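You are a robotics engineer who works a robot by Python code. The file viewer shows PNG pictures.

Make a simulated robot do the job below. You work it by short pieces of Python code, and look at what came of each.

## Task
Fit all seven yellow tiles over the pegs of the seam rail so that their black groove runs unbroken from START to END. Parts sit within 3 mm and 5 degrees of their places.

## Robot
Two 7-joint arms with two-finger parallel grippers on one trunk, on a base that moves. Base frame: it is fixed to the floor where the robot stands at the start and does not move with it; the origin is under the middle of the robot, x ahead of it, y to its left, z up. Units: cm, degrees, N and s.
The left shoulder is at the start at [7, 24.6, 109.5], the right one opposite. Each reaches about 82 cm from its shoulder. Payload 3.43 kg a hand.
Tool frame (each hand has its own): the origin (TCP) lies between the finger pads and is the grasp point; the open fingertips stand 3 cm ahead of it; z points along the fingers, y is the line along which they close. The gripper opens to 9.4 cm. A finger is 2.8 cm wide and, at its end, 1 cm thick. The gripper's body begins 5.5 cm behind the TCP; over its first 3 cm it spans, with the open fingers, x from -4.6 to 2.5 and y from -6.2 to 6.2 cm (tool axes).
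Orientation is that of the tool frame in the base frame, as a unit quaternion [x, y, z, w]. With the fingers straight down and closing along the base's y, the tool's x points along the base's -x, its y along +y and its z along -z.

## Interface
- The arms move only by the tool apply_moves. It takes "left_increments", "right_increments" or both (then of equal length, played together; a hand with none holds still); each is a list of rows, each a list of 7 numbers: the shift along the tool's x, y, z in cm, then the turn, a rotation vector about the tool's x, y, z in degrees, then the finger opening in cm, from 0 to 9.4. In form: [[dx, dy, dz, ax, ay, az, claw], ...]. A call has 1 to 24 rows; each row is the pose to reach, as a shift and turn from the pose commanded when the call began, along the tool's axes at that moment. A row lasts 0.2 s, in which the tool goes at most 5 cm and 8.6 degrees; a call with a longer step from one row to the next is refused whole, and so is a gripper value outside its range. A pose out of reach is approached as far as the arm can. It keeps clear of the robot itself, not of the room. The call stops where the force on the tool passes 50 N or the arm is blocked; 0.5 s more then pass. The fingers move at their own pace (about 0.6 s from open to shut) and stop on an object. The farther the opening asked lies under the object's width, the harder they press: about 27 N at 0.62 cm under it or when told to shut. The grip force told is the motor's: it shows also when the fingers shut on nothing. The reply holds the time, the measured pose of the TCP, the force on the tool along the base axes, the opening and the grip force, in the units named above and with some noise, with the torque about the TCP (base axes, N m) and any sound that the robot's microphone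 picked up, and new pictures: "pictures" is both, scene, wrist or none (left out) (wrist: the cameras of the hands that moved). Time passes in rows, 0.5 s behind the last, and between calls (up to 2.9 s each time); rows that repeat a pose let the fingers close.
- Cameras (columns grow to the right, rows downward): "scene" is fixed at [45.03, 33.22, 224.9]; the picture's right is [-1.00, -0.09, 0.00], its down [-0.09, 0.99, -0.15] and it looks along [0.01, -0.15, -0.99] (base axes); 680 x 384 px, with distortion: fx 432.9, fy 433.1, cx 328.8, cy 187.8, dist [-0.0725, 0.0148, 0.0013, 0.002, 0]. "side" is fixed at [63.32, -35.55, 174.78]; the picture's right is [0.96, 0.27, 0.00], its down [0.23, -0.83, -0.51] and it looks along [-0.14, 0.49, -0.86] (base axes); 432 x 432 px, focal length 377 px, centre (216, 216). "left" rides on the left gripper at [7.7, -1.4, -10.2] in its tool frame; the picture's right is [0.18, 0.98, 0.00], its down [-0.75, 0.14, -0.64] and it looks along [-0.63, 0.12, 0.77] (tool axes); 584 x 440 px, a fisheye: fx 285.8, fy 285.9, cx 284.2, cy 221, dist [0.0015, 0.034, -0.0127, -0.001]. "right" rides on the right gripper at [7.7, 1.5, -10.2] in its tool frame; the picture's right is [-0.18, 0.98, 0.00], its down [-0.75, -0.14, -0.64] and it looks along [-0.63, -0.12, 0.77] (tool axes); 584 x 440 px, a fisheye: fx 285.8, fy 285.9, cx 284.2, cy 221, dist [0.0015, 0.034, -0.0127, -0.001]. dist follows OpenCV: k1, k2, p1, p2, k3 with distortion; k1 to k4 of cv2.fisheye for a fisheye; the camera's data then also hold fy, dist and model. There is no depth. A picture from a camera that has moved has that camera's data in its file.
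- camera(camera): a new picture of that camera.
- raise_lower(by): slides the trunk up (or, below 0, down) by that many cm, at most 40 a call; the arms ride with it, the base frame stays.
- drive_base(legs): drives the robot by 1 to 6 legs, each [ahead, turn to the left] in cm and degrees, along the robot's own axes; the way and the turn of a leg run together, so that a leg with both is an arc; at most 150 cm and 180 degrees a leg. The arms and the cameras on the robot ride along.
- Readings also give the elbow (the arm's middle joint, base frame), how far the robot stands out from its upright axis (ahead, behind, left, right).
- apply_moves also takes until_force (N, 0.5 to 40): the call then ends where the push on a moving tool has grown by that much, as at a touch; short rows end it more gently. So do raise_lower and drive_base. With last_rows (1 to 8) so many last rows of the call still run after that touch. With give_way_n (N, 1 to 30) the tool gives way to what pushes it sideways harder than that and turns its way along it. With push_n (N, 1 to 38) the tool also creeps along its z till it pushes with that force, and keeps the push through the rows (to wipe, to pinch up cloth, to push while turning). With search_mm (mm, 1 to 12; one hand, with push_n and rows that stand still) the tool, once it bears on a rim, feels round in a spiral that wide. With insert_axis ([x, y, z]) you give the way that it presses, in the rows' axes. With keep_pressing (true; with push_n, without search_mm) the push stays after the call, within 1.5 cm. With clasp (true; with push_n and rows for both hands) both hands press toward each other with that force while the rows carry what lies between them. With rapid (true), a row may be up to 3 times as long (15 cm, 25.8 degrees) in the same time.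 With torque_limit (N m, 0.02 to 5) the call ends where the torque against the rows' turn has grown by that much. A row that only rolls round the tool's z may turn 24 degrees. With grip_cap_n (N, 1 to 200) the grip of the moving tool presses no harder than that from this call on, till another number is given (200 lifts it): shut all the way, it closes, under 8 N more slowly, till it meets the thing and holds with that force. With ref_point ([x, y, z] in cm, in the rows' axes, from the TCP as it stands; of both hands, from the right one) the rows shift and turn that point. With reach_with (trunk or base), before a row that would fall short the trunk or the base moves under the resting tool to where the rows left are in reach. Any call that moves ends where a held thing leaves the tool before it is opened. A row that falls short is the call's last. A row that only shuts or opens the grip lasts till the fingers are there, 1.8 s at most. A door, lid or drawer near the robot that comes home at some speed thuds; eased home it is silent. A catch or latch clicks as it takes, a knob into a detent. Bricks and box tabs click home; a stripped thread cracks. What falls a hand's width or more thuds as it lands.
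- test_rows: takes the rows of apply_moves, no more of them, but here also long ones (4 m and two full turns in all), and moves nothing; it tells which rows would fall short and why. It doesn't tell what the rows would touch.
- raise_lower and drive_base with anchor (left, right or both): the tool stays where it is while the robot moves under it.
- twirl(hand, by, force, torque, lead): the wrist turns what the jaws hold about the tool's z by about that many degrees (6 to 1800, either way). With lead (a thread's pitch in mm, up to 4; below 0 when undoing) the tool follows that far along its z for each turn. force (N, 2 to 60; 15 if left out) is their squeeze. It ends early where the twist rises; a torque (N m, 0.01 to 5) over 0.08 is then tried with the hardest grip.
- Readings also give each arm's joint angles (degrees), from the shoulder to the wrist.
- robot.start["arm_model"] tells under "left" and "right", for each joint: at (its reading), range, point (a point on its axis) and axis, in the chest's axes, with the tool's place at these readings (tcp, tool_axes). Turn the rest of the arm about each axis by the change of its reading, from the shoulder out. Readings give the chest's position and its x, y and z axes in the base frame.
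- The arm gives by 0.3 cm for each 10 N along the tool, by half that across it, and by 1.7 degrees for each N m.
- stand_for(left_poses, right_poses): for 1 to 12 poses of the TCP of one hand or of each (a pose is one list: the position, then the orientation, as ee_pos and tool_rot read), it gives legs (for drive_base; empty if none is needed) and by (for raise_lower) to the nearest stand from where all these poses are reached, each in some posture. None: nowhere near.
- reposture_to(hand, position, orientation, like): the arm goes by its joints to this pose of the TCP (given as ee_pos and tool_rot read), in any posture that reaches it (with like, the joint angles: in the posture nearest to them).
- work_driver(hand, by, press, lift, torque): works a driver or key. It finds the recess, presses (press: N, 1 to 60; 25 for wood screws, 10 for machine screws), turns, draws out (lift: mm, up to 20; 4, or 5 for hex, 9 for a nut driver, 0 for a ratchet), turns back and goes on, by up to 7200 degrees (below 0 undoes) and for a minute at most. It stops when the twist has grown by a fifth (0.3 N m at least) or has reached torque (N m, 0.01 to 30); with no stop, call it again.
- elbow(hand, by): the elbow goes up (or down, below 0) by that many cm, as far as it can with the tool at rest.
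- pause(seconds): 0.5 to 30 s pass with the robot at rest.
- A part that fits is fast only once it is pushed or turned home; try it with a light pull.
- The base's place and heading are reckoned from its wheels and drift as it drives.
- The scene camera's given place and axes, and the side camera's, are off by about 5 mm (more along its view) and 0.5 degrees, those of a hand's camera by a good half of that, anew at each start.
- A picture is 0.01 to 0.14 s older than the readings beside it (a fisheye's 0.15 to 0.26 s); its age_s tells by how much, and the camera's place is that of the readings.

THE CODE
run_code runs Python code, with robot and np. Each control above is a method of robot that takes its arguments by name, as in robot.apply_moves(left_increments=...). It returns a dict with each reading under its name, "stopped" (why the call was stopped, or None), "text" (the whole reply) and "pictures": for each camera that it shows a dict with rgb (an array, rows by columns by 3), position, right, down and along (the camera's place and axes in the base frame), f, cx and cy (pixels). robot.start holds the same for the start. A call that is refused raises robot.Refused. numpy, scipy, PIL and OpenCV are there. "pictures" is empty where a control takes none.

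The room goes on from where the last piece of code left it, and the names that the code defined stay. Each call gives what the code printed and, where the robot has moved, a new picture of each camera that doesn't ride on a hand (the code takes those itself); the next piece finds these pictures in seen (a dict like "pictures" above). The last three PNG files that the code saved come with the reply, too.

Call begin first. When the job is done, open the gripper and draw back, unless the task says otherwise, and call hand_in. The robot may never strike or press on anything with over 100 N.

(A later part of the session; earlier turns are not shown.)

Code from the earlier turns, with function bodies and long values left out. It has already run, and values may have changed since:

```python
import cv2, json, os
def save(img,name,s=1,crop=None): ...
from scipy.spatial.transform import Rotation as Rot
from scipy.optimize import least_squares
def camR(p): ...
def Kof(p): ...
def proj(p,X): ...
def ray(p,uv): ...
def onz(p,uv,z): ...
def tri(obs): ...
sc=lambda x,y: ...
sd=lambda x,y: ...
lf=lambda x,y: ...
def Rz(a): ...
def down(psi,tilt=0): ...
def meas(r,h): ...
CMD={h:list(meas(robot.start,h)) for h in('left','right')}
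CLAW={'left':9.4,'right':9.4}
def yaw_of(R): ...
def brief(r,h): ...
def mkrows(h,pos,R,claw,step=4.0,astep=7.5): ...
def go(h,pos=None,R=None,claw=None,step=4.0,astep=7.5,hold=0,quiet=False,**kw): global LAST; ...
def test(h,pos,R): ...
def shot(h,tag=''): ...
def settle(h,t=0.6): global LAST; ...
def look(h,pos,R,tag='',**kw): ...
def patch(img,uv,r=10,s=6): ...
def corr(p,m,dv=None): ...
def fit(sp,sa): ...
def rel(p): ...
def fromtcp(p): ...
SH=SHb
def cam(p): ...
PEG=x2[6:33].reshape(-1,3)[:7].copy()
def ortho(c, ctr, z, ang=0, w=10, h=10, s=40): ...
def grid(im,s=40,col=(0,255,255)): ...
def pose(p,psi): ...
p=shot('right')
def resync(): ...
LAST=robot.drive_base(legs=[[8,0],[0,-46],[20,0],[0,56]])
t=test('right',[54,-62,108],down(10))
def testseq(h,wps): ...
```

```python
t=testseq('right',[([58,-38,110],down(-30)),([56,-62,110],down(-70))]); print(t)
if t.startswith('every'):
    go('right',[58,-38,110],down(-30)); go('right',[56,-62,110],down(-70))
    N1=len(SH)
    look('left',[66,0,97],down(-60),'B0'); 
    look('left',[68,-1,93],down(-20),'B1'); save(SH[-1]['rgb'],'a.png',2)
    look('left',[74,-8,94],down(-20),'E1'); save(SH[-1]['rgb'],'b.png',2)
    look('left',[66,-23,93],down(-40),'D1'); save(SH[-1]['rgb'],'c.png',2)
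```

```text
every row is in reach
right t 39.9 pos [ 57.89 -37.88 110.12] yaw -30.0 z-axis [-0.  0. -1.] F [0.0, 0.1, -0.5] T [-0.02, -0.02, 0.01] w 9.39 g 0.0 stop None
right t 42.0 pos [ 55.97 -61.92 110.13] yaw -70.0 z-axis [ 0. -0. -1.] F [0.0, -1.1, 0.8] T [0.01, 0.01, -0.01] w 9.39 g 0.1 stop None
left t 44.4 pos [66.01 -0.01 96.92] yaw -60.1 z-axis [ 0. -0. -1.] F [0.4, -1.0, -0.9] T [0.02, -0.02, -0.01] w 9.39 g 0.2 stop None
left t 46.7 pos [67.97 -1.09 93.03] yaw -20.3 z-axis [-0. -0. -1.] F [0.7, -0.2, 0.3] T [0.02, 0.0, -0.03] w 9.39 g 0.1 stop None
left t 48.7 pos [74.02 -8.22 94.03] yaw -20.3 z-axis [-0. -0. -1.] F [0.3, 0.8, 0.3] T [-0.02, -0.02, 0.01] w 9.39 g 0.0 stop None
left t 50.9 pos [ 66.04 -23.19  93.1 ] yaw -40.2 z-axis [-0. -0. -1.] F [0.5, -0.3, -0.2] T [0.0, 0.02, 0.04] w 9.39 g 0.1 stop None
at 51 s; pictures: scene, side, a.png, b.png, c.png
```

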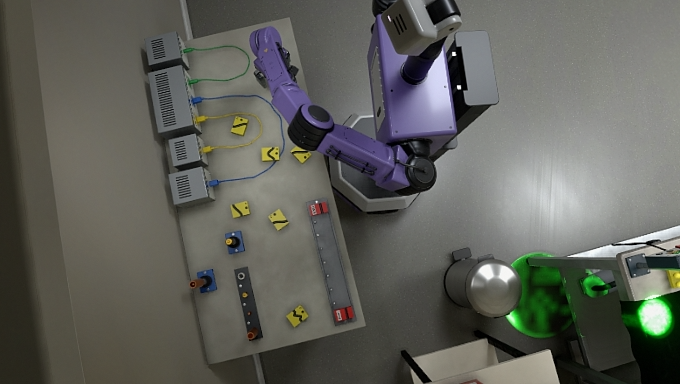

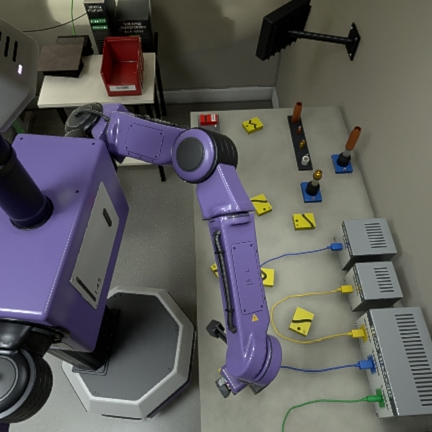

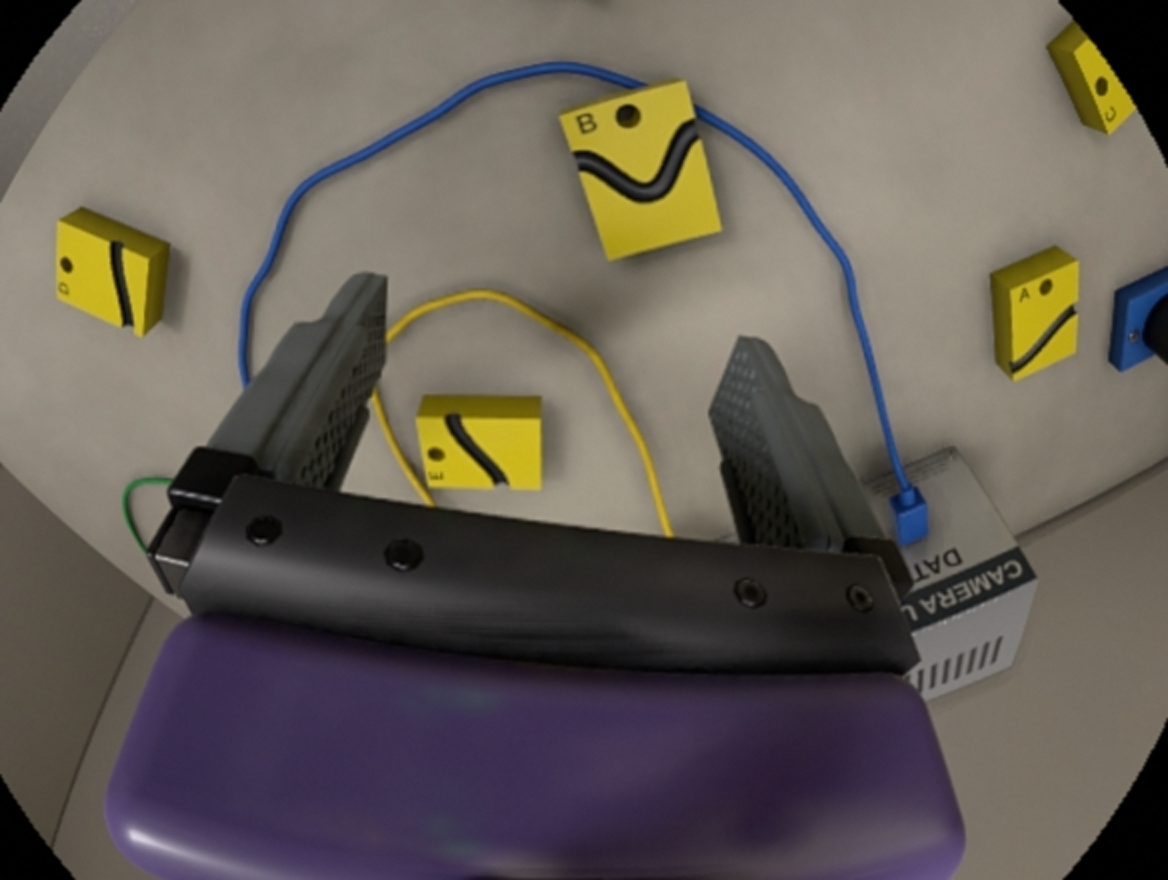

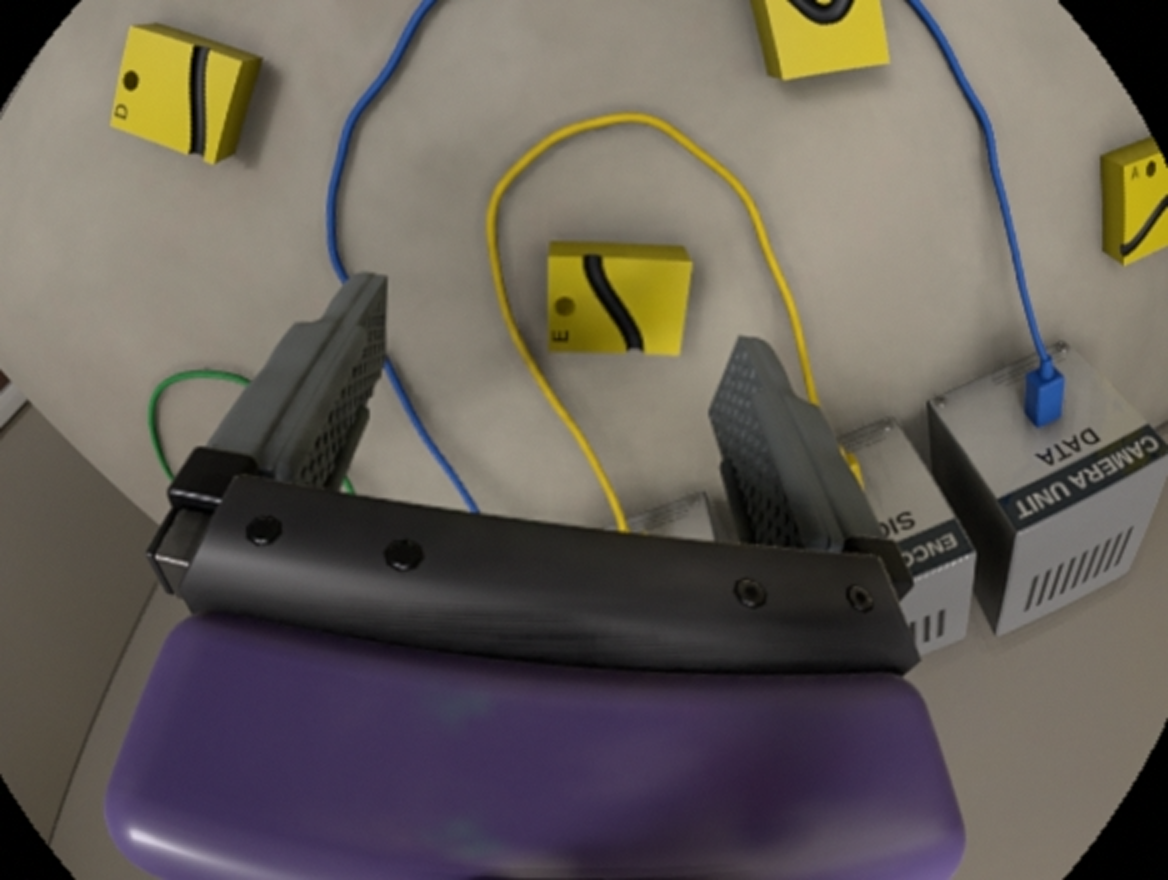

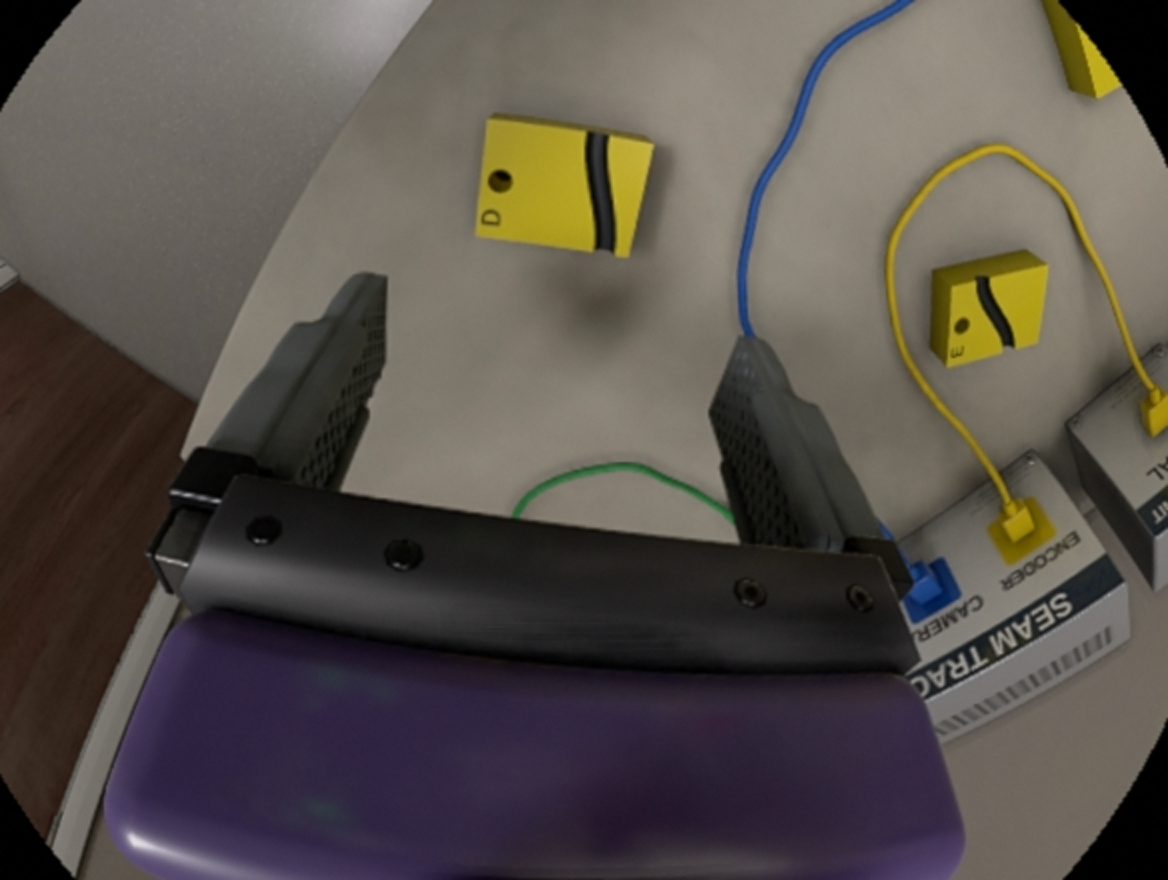

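```python
from scipy.ndimage import map_coordinates, gaussian_filter
TW,TL,HO,HR=4.38,5.6,2.05,0.4   # width, length, hole offset from centre, hole radius
def samp(img,uv): return np.stack([map_coordinates(img[...,k],[uv[...,1],uv[...,0]],order=1,mode='nearest') for k in range(3)],-1)
def tpts(W,Ln,ho,hr,sides='LRTBH'):
    P=[];N=[];lab=[]   # tile frame: a = toward hole end, b = toward letter (left) side
    for s in np.linspace(-.42,.42,19):
        if 'L' in sides: P.append([s*Ln,W/2]);N.append([0,1]);lab.append('L')
        if 'R' in sides: P.append([s*Ln,-W/2]);N.append([0,-1]);lab.append('R')
        if 'T' in sides: P.append([Ln/2,s*W]);N.append([1,0]);lab.append('T')
        if 'B' in sides: P.append([-Ln/2,s*W]);N.append([-1,0]);lab.append('B')
    if 'H' in sides:
        for a in np.arange(20)*np.pi/10: P.append([ho+hr*np.cos(a),hr*np.sin(a)]);N.append([-np.cos(a),-np.sin(a)]);lab.append('H')
    return np.array(P),np.array(N),np.array(lab)
def toW(P,x,y,phi,z,Rt=None):
    Q=np.c_[P,np.zeros(len(P))]
    if Rt is not None: Q=Q@Rt.T
    return Q@Rz(phi).T+[x,y,z]
def edges(c,X,Nw,rng):
    img=c.setdefault('lin',gaussian_filter(c['rgb'].astype(float),(0.5,0.5,0)))
    ts=np.linspace(-rng,rng,41); uv=proj(c,X[:,None]+Nw[:,None]*ts[None,:,None]); v=samp(img,uv)
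    y=(v[...,0]+v[...,1])/2-v[...,2]     # yellowness, falls going out of the top face
    g=-(y[:,2:]-y[:,:-2]); ga=np.abs(g); k=np.argmax(ga*(1-0.3*(ts[1:-1]/rng)**2),1); out=[];w=[]
    for i,kk in enumerate(k):
        gi=g[i]*np.sign(g[i,kk]); m=gi>0.5*gi[kk]; a=kk;b=kk
        while a>0 and m[a-1]: a-=1
        while b<len(m)-1 and m[b+1]: b+=1
        ww=gi[a:b+1]-0.5*gi[kk]; out.append((ww*ts[1:-1][a:b+1]).sum()/max(ww.sum(),1e-9))
        ins=(uv[i,:,0]>1).all()&(uv[i,:,0]<582).all()&(uv[i,:,1]>1).all()&(uv[i,:,1]<438).all()
        w.append(float(ins and gi[kk]*20/rng*0.05>3 and 0<kk<len(m)-1 and y[i].max()>30))
    return np.array(out),np.array(w)
def fittile(cs,x,y,phi,z=83.21,free=(),sides='LRTBH',rngs=(0.45,0.3,0.2,0.2),verbose=True):
    par=dict(x=x,y=y,phi=phi,z=z,W=TW,L=TL,ho=HO,hr=HR,rx=0.,ry=0.); keys=['x','y','phi']+list(free)
    def model(q):
        P,N,lab=tpts(q['W'],q['L'],q['ho'],q['hr'],sides); Rt=Rot.from_rotvec([q['rx'],q['ry'],0],degrees=True).as_matrix()
        return toW(P,q['x'],q['y'],q['phi'],q['z'],Rt),toW(N,0,0,q['phi'],0,Rt),lab
    for rng in rngs:
        X,Nw,lab=model(par); data=[]
        for c in cs:
            t,w=edges(c,X,Nw,rng); u=proj(c,X+Nw*t[:,None]); tg=proj(c,X+Nw*t[:,None]+0.01*np.cross(Nw,[0,0,1]))-u
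            n=np.c_[-tg[:,1],tg[:,0]]; n/=np.linalg.norm(n,axis=1)[:,None]; data.append((c,u,n,w))
        def res(v):
            X,_,_=model({**par,**dict(zip(keys,v))}); return np.concatenate([((proj(c,X)-u)*n).sum(1)*w for c,u,n,w in data])
        s=least_squares(res,[par[k] for k in keys],loss='cauchy',f_scale=0.4); par.update(zip(keys,s.x))
    W=np.concatenate([d[3] for d in data])>0; par['mad']=np.median(np.abs(s.fun[W])); par['n']=W.sum()
    par['hole']=toW(np.array([[par['ho'],0]]),par['x'],par['y'],par['phi'],par['z'])[0]
    if verbose: print({k:round(float(par[k]),3) for k in keys+['mad','n']})
    return par
def showtile(c,t,s=50,w=8):
    im=ortho(c,(t['x'],t['y']),t['z'],t['phi'],w,w,s).copy(); C=w*s/2-.5
    for a in(-1,1):
        for b in(-1,1): cv2.drawMarker(im,(int(round(C+a*t['W']/2*s)),int(round(C+b*t['L']/2*s))),(255,0,255),cv2.MARKER_CROSS,12,1)
    cv2.circle(im,(int(C*16),int((C-t['ho']*s)*16)),int(t['hr']*s*16),(255,0,255),1,cv2.LINE_AA,4)
    for lv in (1.8,2.8,3.8,4.8):
        yy=int(round(C+(lv-t['L']/2)*s))
        for a in(-1,1): cv2.line(im,(int(C+a*(t['W']/2+.1)*s),yy),(int(C+a*(t['W']/2+.6)*s),yy),(0,255,255),1)
    return im
def init(c,hole,far,z=83.21):
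    a,b=onz(c,[lf(*hole),lf(*far)],z); d=a-b; phi=np.degrees(np.arctan2(d[1],d[0])); q=a-HO*d/np.linalg.norm(d); return q[0],q[1],phi
cB,cE,cD=[cam(p) for p in SH[-3:]]
T={}
for n,c,h,f in [('B',cB,(628,116),(666,246)),('E',cE,(565,306),(686,309)),('D',cD,(500,181),(642,201)),('F',cam(SH[6]),(843,164),(955,152)),('C',cam(SH[4]),(833,328),(830,222)),('A',cB,(1046,287),(1048,365))]:
    T[n]=fittile([c],*init(c,h,f),free=('W','L','ho','hr')); T[n]['c']=c
c=cam(SH[2]); T['G']=fittile([c],*init(c,(77,155),(30,213)),free=('W','L','ho','hr')); T['G']['c']=c
ims=[showtile(T[n]['c'],T[n],40) for n in 'EBGAFCD']; ims.append(ims[0]*0)
save(np.vstack([np.hstack(ims[:4]),np.hstack(ims[4:])]),'a.png')
```

```text
{'x': 65.163, 'y': 2.307, 'phi': -171.198, 'W': 4.39, 'L': 5.763, 'ho': 2.118, 'hr': 0.391, 'mad': 0.058, 'n': 90.0}
{'x': 76.894, 'y': -6.439, 'phi': -100.671, 'W': 4.362, 'L': 5.665, 'ho': 2.155, 'hr': 0.379, 'mad': 0.076, 'n': 94.0}
{'x': 63.707, 'y': -21.91, 'phi': -128.523, 'W': 4.457, 'L': 5.716, 'ho': 2.173, 'hr': 0.388, 'mad': 0.11, 'n': 94.0}
{'x': 51.685, 'y': 53.865, 'phi': -137.371, 'W': 4.433, 'L': 5.66, 'ho': 2.126, 'hr': 0.384, 'mad': 0.141, 'n': 92.0}
{'x': 60.798, 'y': 23.85, 'phi': -49.246, 'W': 4.398, 'L': 5.703, 'ho': 2.153, 'hr': 0.358, 'mad': 0.063, 'n': 94.0}
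{'x': 73.083, 'y': 21.918, 'phi': -160.765, 'W': 4.383, 'L': 5.681, 'ho': 2.107, 'hr': 0.378, 'mad': 0.062, 'n': 95.0}
{'x': 55.58, 'y': 0.627, 'phi': 139.583, 'W': 4.401, 'L': 5.728, 'ho': 2.129, 'hr': 0.372, 'mad': 0.04, 'n': 94.0}
at 51 s; pictures: a.png
```

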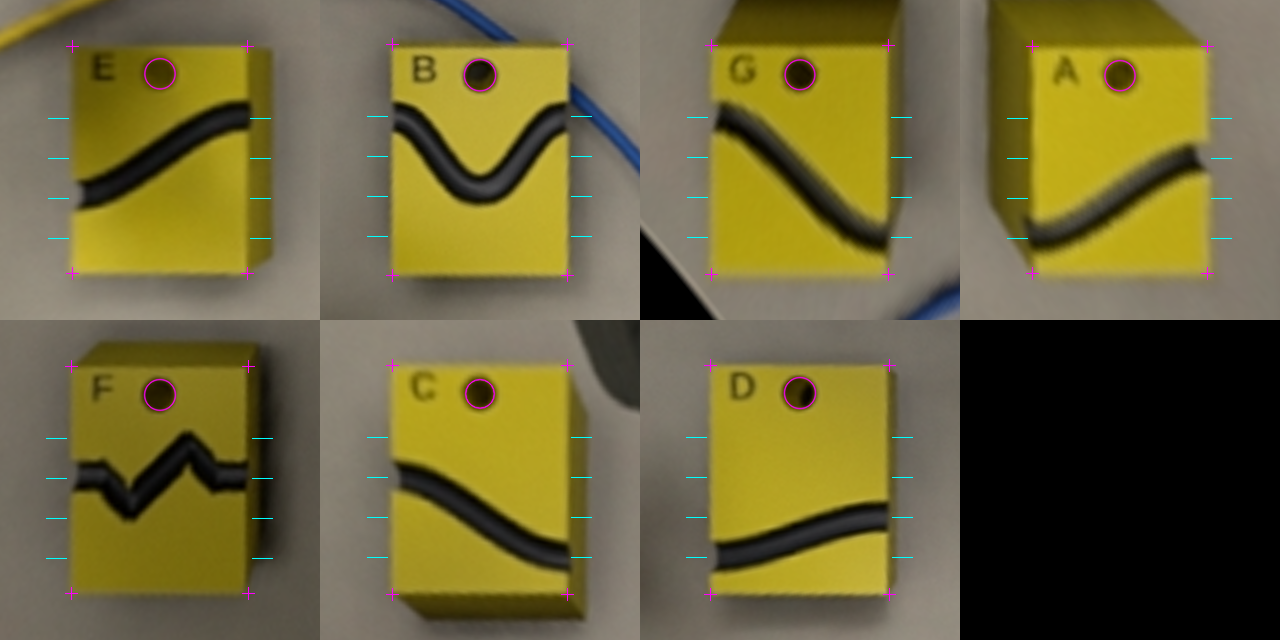

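```python
TW,TL,HO,HR=4.39,5.70,2.135,0.385
cB0=cam(SH[N1])
print('box corner',tri([(cB,lf(1020,545)),(cE,lf(997,500))]))
print('box corner bottom',tri([(cB,lf(952,447)),(cE,lf(1063,343))]))
print('enc box corner',tri([(cE,lf(893,420)),(cD,lf(1160,343))]))
print('tracker corner top',onz(cD,[lf(1105,555)],91),'bottom',onz(cD,[lf(1035,450)],81.2))
for n in 'EB':
    fittile([cB,cE,cD] if n=='E' else [cB,cB0],T[n]['x'],T[n]['y'],T[n]['phi'],free=('z','rx','ry'))
ims=[grid(ortho(c,(76.9,-6.4),81.45,0,16,16,25),25) for c in (cB,cE,cD)]+[grid(ortho(c,(65.2,2.3),81.45,0,16,16,25),25) for c in (cB,cB0,cam(SH[2]))]
save(np.vstack([np.hstack(ims[:3]),np.hstack(ims[3:])]),'a.png')
save(cB0['rgb'],'b.png',2)
```

```text
box corner (array([76.27,  8.45, 94.5 ]), [array([-63.1,  33.9]), array([ 58.6, -38.9])])
box corner bottom (array([82.2 , 19.49, 81.62]), [array([0.4, 0.5]), array([-0.4, -0.5])])
enc box corner (array([86.17,  8.21, 81.71]), [array([ 0.2, -0.6]), array([-0.1,  0.6])])
tracker corner top [[88.64 -3.54 91.  ]] bottom [[90.82 -2.11 81.2 ]]
{'x': 76.794, 'y': -6.441, 'phi': -101.005, 'z': 83.421, 'rx': -1.604, 'ry': -0.959, 'mad': 0.356, 'n': 280.0}
{'x': 65.171, 'y': 2.299, 'phi': -171.176, 'z': 83.281, 'rx': 0.046, 'ry': -0.002, 'mad': 0.123, 'n': 181.0}
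at 51 s; pictures: a.png, b.png
```

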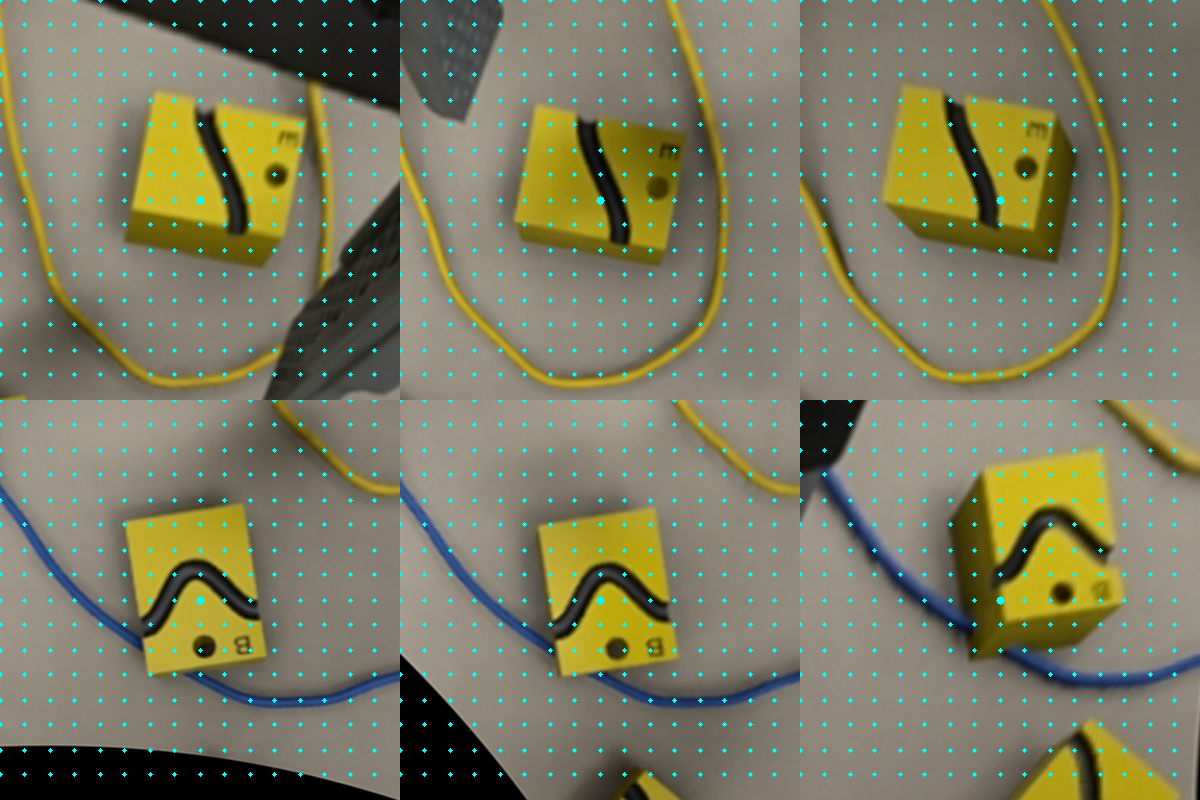

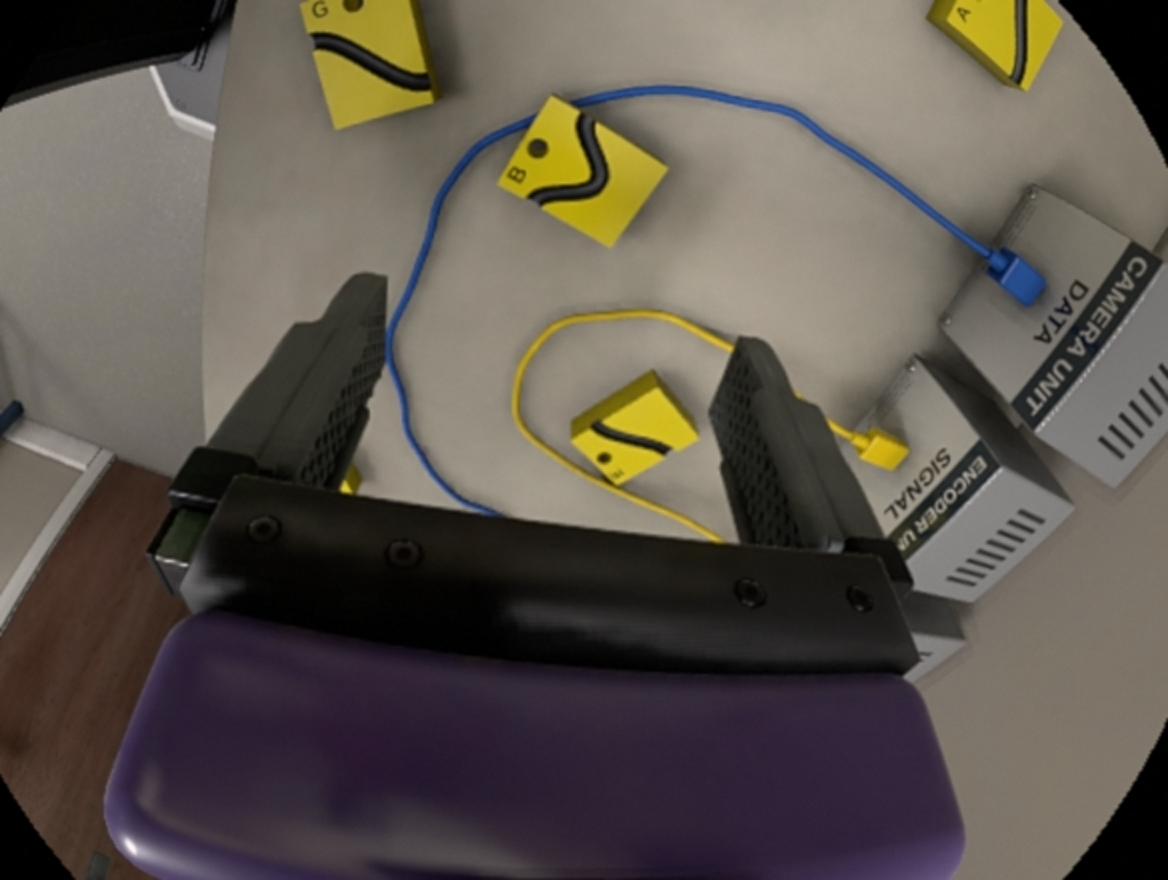

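```python
go('left',[58,0,95],down(-60),quiet=True)
N2=len(SH)
look('left',[48,20,92],down(-71.4),'r'); 
look('left',[45,29,91],down(-71.4),'r'); 
look('left',[42,38,91],down(-71.4),'r'); save(SH[-1]['rgb'],'b.png',2)
look('left',[39,46,91],down(-71.4),'r'); 
look('left',[38.3,48.1,89.5],down(-71.4),'r'); save(SH[-1]['rgb'],'c.png',2)
print(LAST['text'])
sheet=np.vstack([np.hstack([grid(ortho(cam(p),q,84.37,18.6,2.5,2.5,64),64) for q in PEG]) for p in SH[N2:]]); save(sheet,'a.png')
```

```text
left t 56.0 pos [48.02 20.05 91.93] yaw -71.4 z-axis [-0.  0. -1.] F [0.3, 0.1, -0.5] T [-0.02, 0.01, 0.03] w 9.39 g 0.1 stop None
left t 57.8 pos [44.93 29.04 91.01] yaw -71.4 z-axis [-0.  0. -1.] F [0.3, -0.1, 0.5] T [-0.03, -0.03, 0.0] w 9.39 g 0.1 stop None
left t 59.9 pos [42.16 38.07 90.8 ] yaw -71.6 z-axis [ 0.  0. -1.] F [-0.6, -0.7, 0.7] T [0.02, 0.03, 0.01] w 9.39 g 0.0 stop None
left t 61.8 pos [39.11 46.1  91.02] yaw -71.4 z-axis [ 0.  0. -1.] F [0.1, -0.2, 0.1] T [0.02, -0.01, -0.01] w 9.39 g 0.0 stop None
left t 63.2 pos [38.4  48.17 89.25] yaw -71.6 z-axis [ 0.  0. -1.] F [0.3, -0.5, -1.0] T [-0.01, 0.0, 0.0] w 9.39 g 0.0 stop None
t: 63.2
left_ee_pos: [38.4, 48.17, 89.25]
left_tool_rot: [0.585, 0.811, 0.001, 0.0]
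left_contact_force: [0.3, -0.5, -1.0]
left_mean force: [0.13, 0.27, -0.44]
left_wrist_torque: [-0.01, 0.0, 0.0]
left_width: 9.39
left_finger_force: 0.0
left_joint angles: [139.7, 132.0, 54.1, 111.1, -68.8, -132.6, -47.4]
left_elbow: [9.73, 32.24, 101.28]
right_ee_pos: [55.94, -61.94, 110.11]
right_tool_rot: [0.574, 0.819, -0.001, 0.002]
right_contact_force: [-0.2, -0.2, 0.3]
right_mean force: [-0.08, 0.14, 0.22]
right_wrist_torque: [0.02, 0.01, -0.03]
right_width: 9.39
right_finger_force: 0.0
right_joint angles: [86.7, 121.9, 116.0, 120.0, 49.5, 140.1, -152.8]
right_elbow: [24.3, -65.19, 117.54]
trunk travel left (down, up): [-73.5, 10.5]
robot x, y, heading: [20.95, -14.38, 10.4]
stands out: [34.3, 27.2, 68.5, 59.0]
chest position: [21.37, -14.12, 115.48]
chest axes: [[0.9839, 0.1788, 0.0], [-0.1788, 0.9839, 0.0001], [0.0, -0.0001, 1.0]]
at 63 s; pictures: scene, side, b.png, c.png, a.png
```

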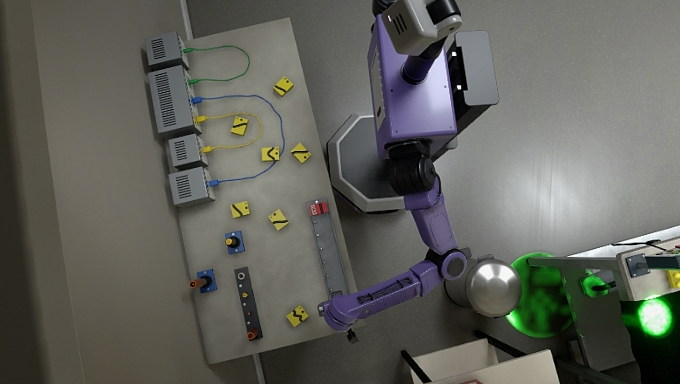

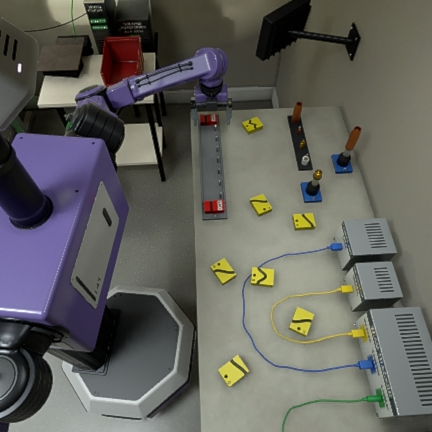

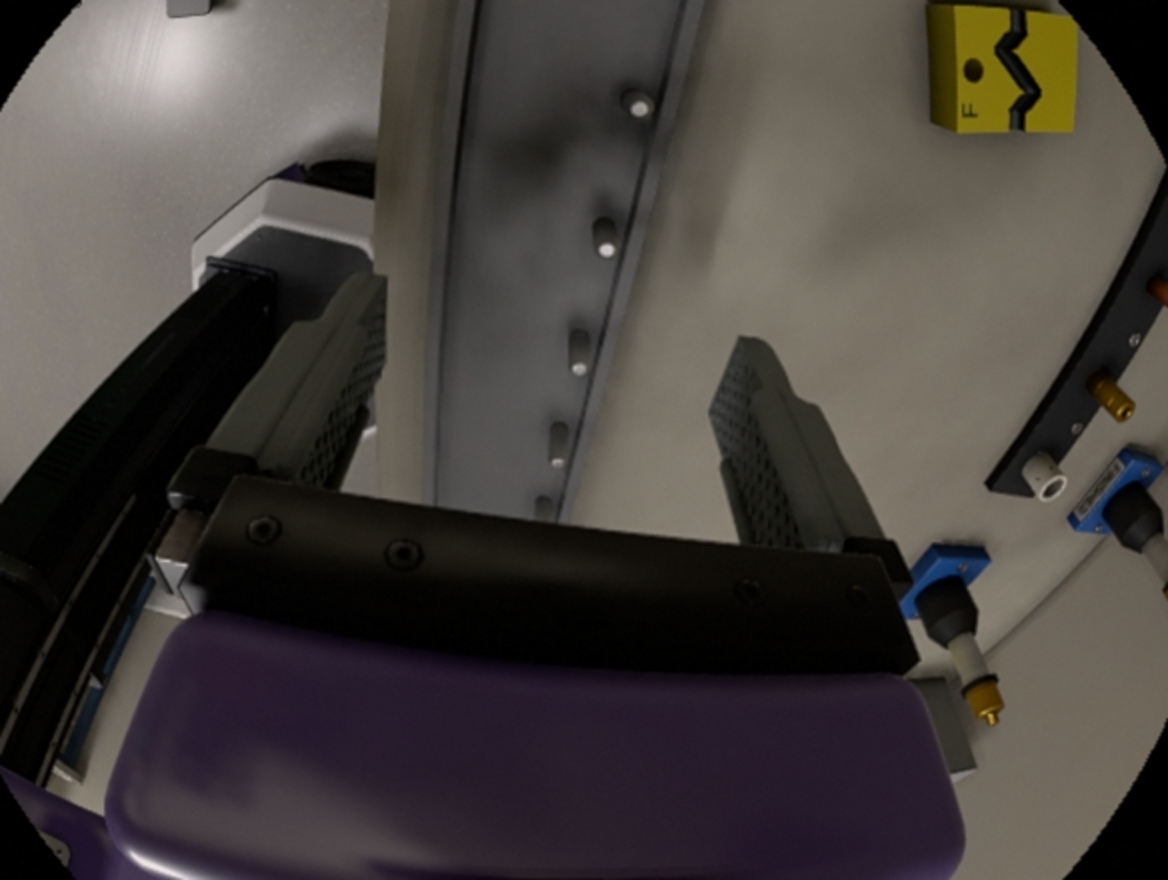

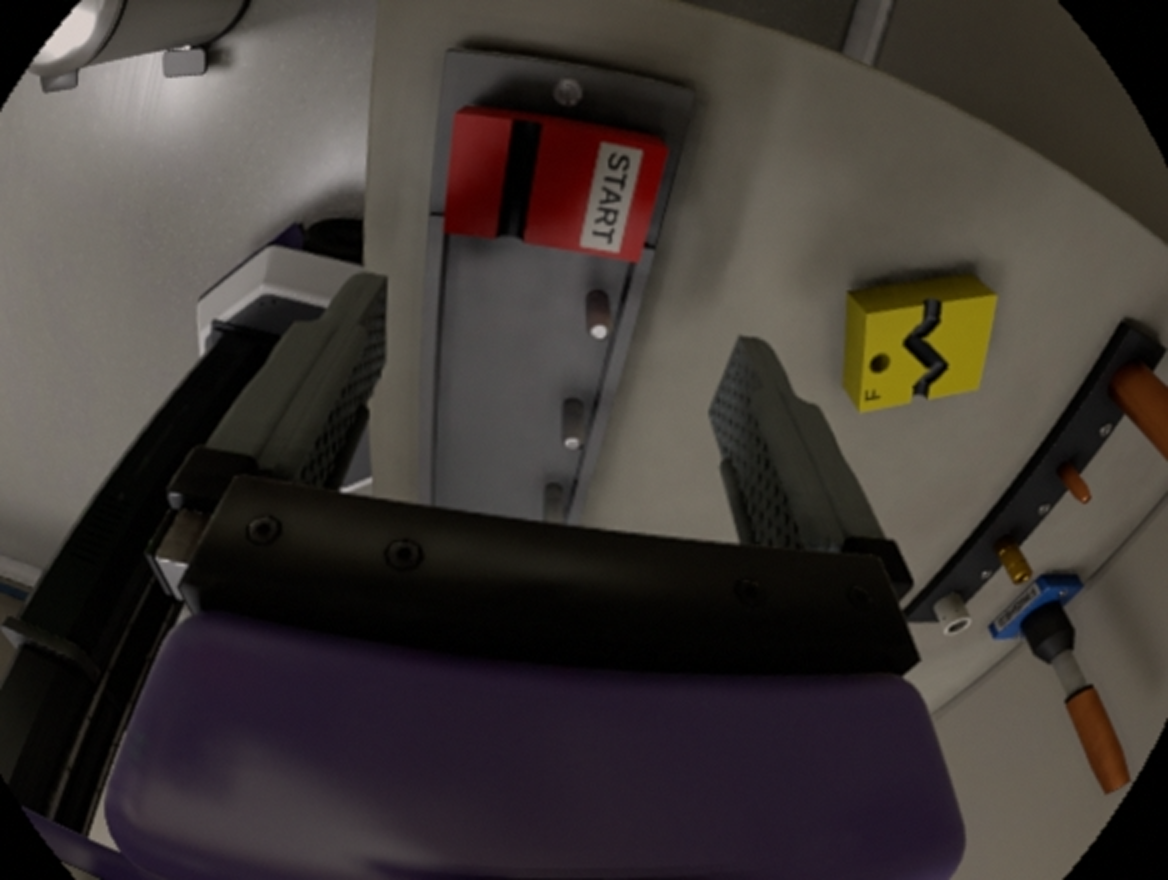

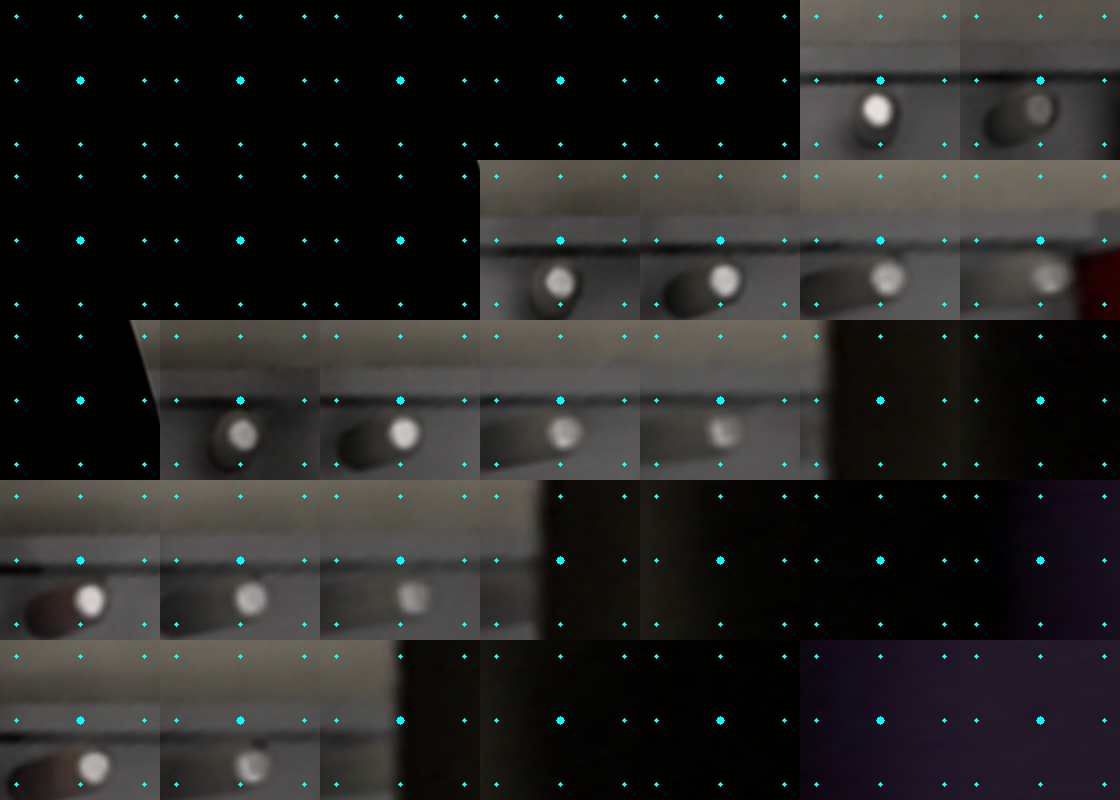

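```python
def handcam(p):
    q=dict(p); q['tcp']=(np.zeros(3),down(0)); q.pop('lin',None); return cam(q)
hc=handcam(SH[-1])
for uv,yy in [((386,277),-4.7),((385,362),-4.7),((741,338),4.7),((709,412),4.7)]:
    d=ray(hc,lf(*uv))[0]; print('finger',hc['position']+d*(yy-hc['position'][1])/d[1])
c=cam(SH[-1]); print('lip end corners',tri([(cam(SH[1]),lf(766,43)),(cam(SH[8]),lf(199,268))]),tri([(cam(SH[2]),lf(533,38)),(cam(SH[4]),lf(421,190))]))
PZ=84.37
def findpeg(c,q,z=None,ang=18.9,rng=0.5):
    z=PZ if z is None else z; s=64; im=ortho(c,q,z,ang,2.5,2.5,s); g=im.astype(float).min(2)
    Y,X=np.mgrid[-26:27,-26:27]/s; r=np.hypot(X,Y); a=(r<0.22)*1.;b=((r>0.25)&(r<0.34))*1.; k=a/a.sum()-b/b.sum()
    f=cv2.filter2D(g,-1,k); Y,X=(np.mgrid[:160,:160]+.5)/s-1.25; f[np.hypot(X,Y)>rng]=-1e3
    i,j=np.unravel_index(f.argmax(),f.shape); w=np.clip(f-0.8*f.max(),0,None)*(np.hypot(X-X[i,j],Y-Y[i,j])<0.2)
    x=(w*X).sum()/max(w.sum(),1e-9); y=(w*Y).sum()/max(w.sum(),1e-9); A=np.radians(ang)
    return np.array([q[0]+x*np.sin(A)-y*np.cos(A),q[1]-x*np.cos(A)-y*np.sin(A),z]),f.max()
U=np.array([np.cos(np.radians(18.6)),np.sin(np.radians(18.6)),0])
vis={0:[5,6],1:[3,4,5,6],2:[1,2,3,4],3:[0,1,2],4:[0,1]}; allp=[]
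for i,ks in vis.items():
    q=np.array([findpeg(cam(SH[N2+i]),PEG[k]-0.58*U)[0] for k in ks]); allp+=list(zip(ks,q))
    d=q[-1]-q[0]; print(i,q[:,:2].ravel(),'dir %.2f pitch %.3f'%(np.degrees(np.arctan2(d[1],d[0]))+90,np.linalg.norm(d)/(len(ks)-1)))
RPHI=18.95; U=Rz(RPHI)[:,0]; V=Rz(RPHI)[:,1]; PITCH=4.437
o=np.mean([q+k*PITCH*V for k,q in allp],0); PG=np.array([o-k*PITCH*V for k in range(7)]); print(PG)
go('left',[40,44,97],down(-71.4),quiet=True)
LAST=robot.elbow(hand='left',by=15); print(LAST['left_elbow'],LAST['stopped']); CMD['left']=list(meas(LAST,'left'))
t=T['E']; print(testseq('left',[([58,15,97],down(-110)),([t['x'],t['y'],97],down(t['phi']-90)),([t['x'],t['y'],85],down(t['phi']-90))]))
```

```text
finger [-1.52 -4.7  -2.87]
finger [ 1.1 -4.7 -2.9]
finger [-1.49  4.7  -2.84]
finger [ 1.15  4.7  -2.97]
lip end corners (array([34.36, 49.19, 82.71]), [array([1.2, 1.8]), array([1.3, 0.9])]) (array([44.12, 19.52, 82.21]), [array([ 0.4, -0.3]), array([0.3, 0.3])])
0 [46.87 27.68 48.31 23.48] dir 18.79 pitch 4.444
1 [43.89 35.98 45.35 31.73 46.8  27.5  48.24 23.23] dir 18.82 pitch 4.489
2 [41.2  44.37 42.63 40.17 44.05 35.97 45.45 31.8 ] dir 18.69 pitch 4.423
3 [39.73 48.46 41.18 44.24 42.61 40.03] dir 18.81 pitch 4.457
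4 [39.65 48.38 41.05 44.19] dir 18.54 pitch 4.412
[[39.67 48.51 84.37]
 [41.11 44.32 84.37]
 [42.55 40.12 84.37]
 [43.99 35.92 84.37]
 [45.43 31.73 84.37]
 [46.87 27.53 84.37]
 [48.32 23.33 84.37]]
[7.99, 35.48, 120.4] None
every row is in reach
at 66 s; pictures: scene, side
```

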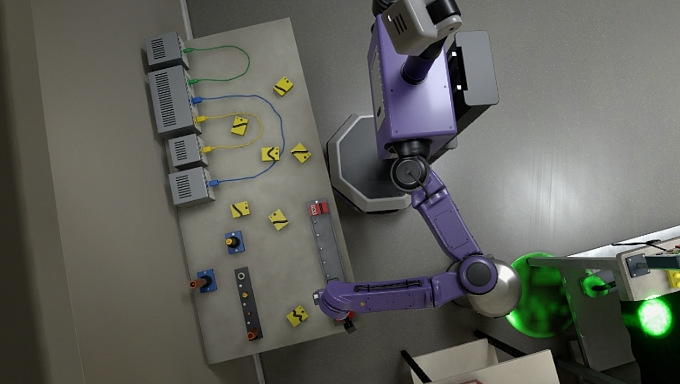

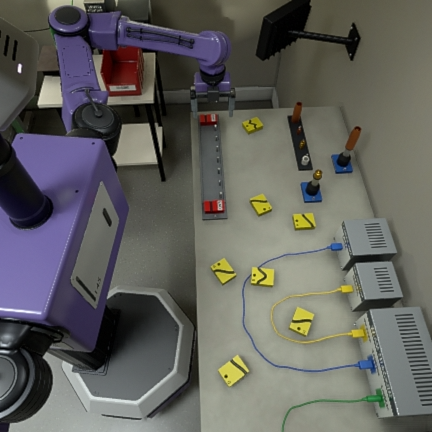

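```python
RPHI=18.75; U=Rz(RPHI)[:,0]; V=Rz(RPHI)[:,1]
o=np.mean([q+k*PITCH*V for k,q in allp],0); PG=np.array([o-k*PITCH*V for k in range(7)])
H='left'
def err(pos,R):
    pm,Rm=meas(LAST,H); return np.asarray(pos,float)-pm, Rot.from_matrix(R@Rm.T).as_rotvec(degrees=True)
def precise(pos,R,tol=0.04,atol=0.15,n=4,first=True,**kw):
    if first: go(H,pos,R,quiet=True,hold=2,**kw)
    for i in range(n):
        e,a=err(pos,R)
        if np.abs(e).max()<tol and np.abs(a).max()<atol: break
        if np.abs(e).max()>0.8 or np.abs(a).max()>3 or LAST['stopped']: print('precise: large error',e,a); break
        go(H,CMD[H][0]+e,Rot.from_rotvec(a,degrees=True).as_matrix()@CMD[H][1],quiet=True,hold=2)
    e,a=err(pos,R); print('precise n',i,'err',e,a,'F',LAST['left_contact_force'])
def hover(n,flip=False,z=89.0):
    t=T[n]; psi=t['phi']+(90 if flip else -90)
    go(H,[t['x'],t['y'],z],down(psi),claw=7.4,quiet=True,hold=3); c=cam(shot(H,'hover'+n))
    t=fittile([c],t['x'],t['y'],t['phi'],rngs=(0.7,0.45,0.3,0.2,0.2)); t['c']=c; T[n]=t
    fittile([c],t['x'],t['y'],t['phi'],free=('z',),rngs=(0.2,0.2))
    im=cv2.resize(c['rgb'],None,fx=1.5,fy=1.5,interpolation=cv2.INTER_CUBIC); o=showtile(c,t,50); o=np.vstack([o,np.zeros((260,400,3),np.uint8)])
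    save(np.hstack([im,o]),'a.png'); print(LAST['left_joint angles'],LAST['left_elbow']); return t
t=T['E']
go(H,[58,15,97],down(-110),quiet=True); go(H,[t['x'],t['y'],97],down(t['phi']-90))
hover('E')
```

```text
left t 71.9 pos [77.13 -6.6  96.81] yaw 169.7 z-axis [-0.  0. -1.] F [0.1, 1.4, 0.5] T [-0.01, 0.05, 0.0] w 9.39 g 0.1 stop None
{'x': 76.796, 'y': -6.448, 'phi': -100.698, 'mad': 0.153, 'n': 90.0}
{'x': 76.757, 'y': -6.447, 'phi': -100.53, 'z': 83.134, 'mad': 0.18, 'n': 90.0}
[64.7, 1.4, 116.6, 62.3, -82.2, -122.5, -106.1] [50.26, 14.04, 104.32]
at 73 s; pictures: scene, side, a.png
```

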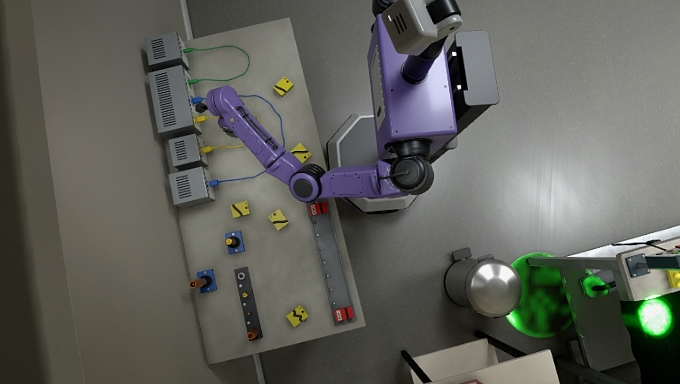

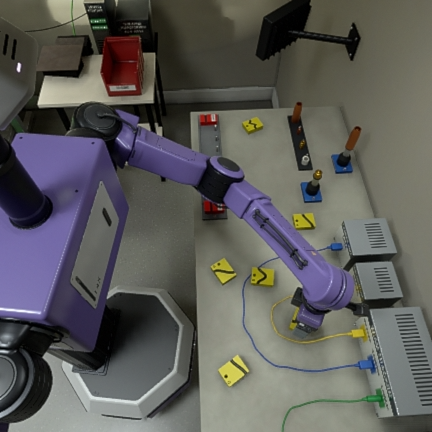

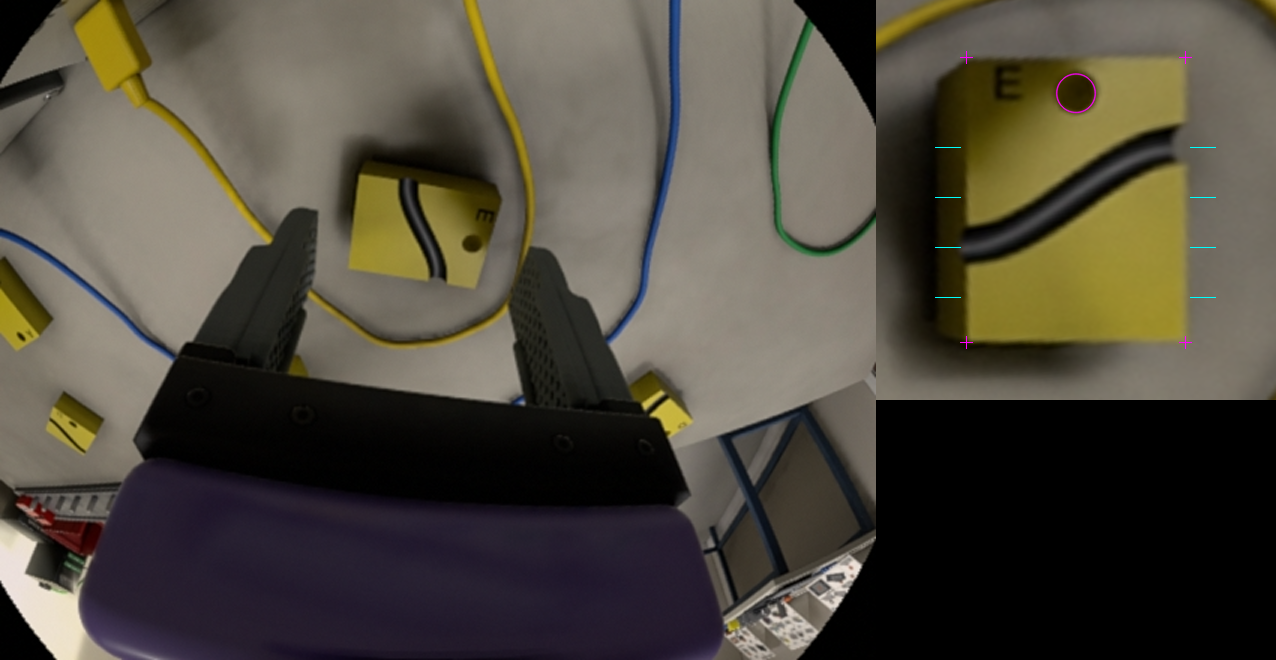

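```python
ZG=85.07
INH={}
def inhand(p,prev,free=(),verbose=True):
    hc=handcam(p); t=fittile([hc],prev['x'],prev['y'],prev['phi'],z=prev['z'],free=free,rngs=(0.35,0.25,0.2,0.2),verbose=verbose); t['c']=hc; return t
def showhand(p,t,name='a.png'):
    im=cv2.resize(p['rgb'],None,fx=1.5,fy=1.5,interpolation=cv2.INTER_CUBIC); o=showtile(t['c'],t,50); o=np.vstack([o,np.zeros((260,400,3),np.uint8)])
    save(np.hstack([im,o]),name)
def grasp(n,flip=False,lift=5):
    t=T[n]; psi=t['phi']+(90 if flip else -90); R=down(psi)
    go(H,[t['x'],t['y'],87.0],R,claw=6.9,quiet=True)
    r=go(H,[t['x'],t['y'],ZG+0.15],R,step=0.5,hold=2,until_force=6,quiet=True)
    if r['stopped']: return
    precise([t['x'],t['y'],ZG],R,first=False,tol=0.06,atol=0.3)
    go(H,claw=5.9,hold=1,quiet=True); go(H,claw=4.9,hold=3)
    p=shot(H,'grip'+n); zt=83.21-p['tcp'][0][2]
    h=inhand(p,dict(x=0,y=0,phi=-90 if flip else 90,z=zt)); print('z in hand',zt)
    inhand(p,h,free=('z',))
    go(H,CMD[H][0]+[0,0,1],step=0.5,quiet=True); go(H,CMD[H][0]+[0,0,lift-1],step=2,hold=2)
    p=shot(H,'lift'+n); h=inhand(p,h); inhand(p,h,free=('z',)); inhand(p,h,free=('z','rx','ry')); INH[n]=h; showhand(p,h); return h
h=grasp('E')
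```

```text
precise n 3 err [-0.13  0.02  0.07] [0.49 0.3  0.08] F [0.5, -0.5, 0.1]
left t 80.3 pos [76.94 -6.63 85.1 ] yaw 169.1 z-axis [ 0.01 -0.01 -1.  ] F [0.0, -0.7, 0.7] T [0.04, -0.01, 0.03] w 5.56 g 26.4 stop None
{'x': 0.445, 'y': 0.042, 'phi': 89.971, 'mad': 0.37, 'n': 79.0}
z in hand -1.8900000000000006
{'x': 0.372, 'y': 0.039, 'phi': 89.905, 'z': -1.794, 'mad': 0.303, 'n': 78.0}
left t 82.2 pos [76.88 -6.53 90.1 ] yaw 169.2 z-axis [ 0.01 -0.01 -1.  ] F [0.3, -0.4, -0.6] T [-0.01, -0.02, 0.02] w 5.56 g 27.0 stop None
{'x': 0.441, 'y': 0.04, 'phi': 90.172, 'mad': 0.234, 'n': 74.0}
{'x': 0.41, 'y': 0.037, 'phi': 89.997, 'z': -1.845, 'mad': 0.147, 'n': 74.0}
{'x': 0.418, 'y': 0.04, 'phi': 89.849, 'z': -1.86, 'rx': -0.362, 'ry': 0.24, 'mad': 0.142, 'n': 73.0}
at 82 s; pictures: scene, side, a.png
```

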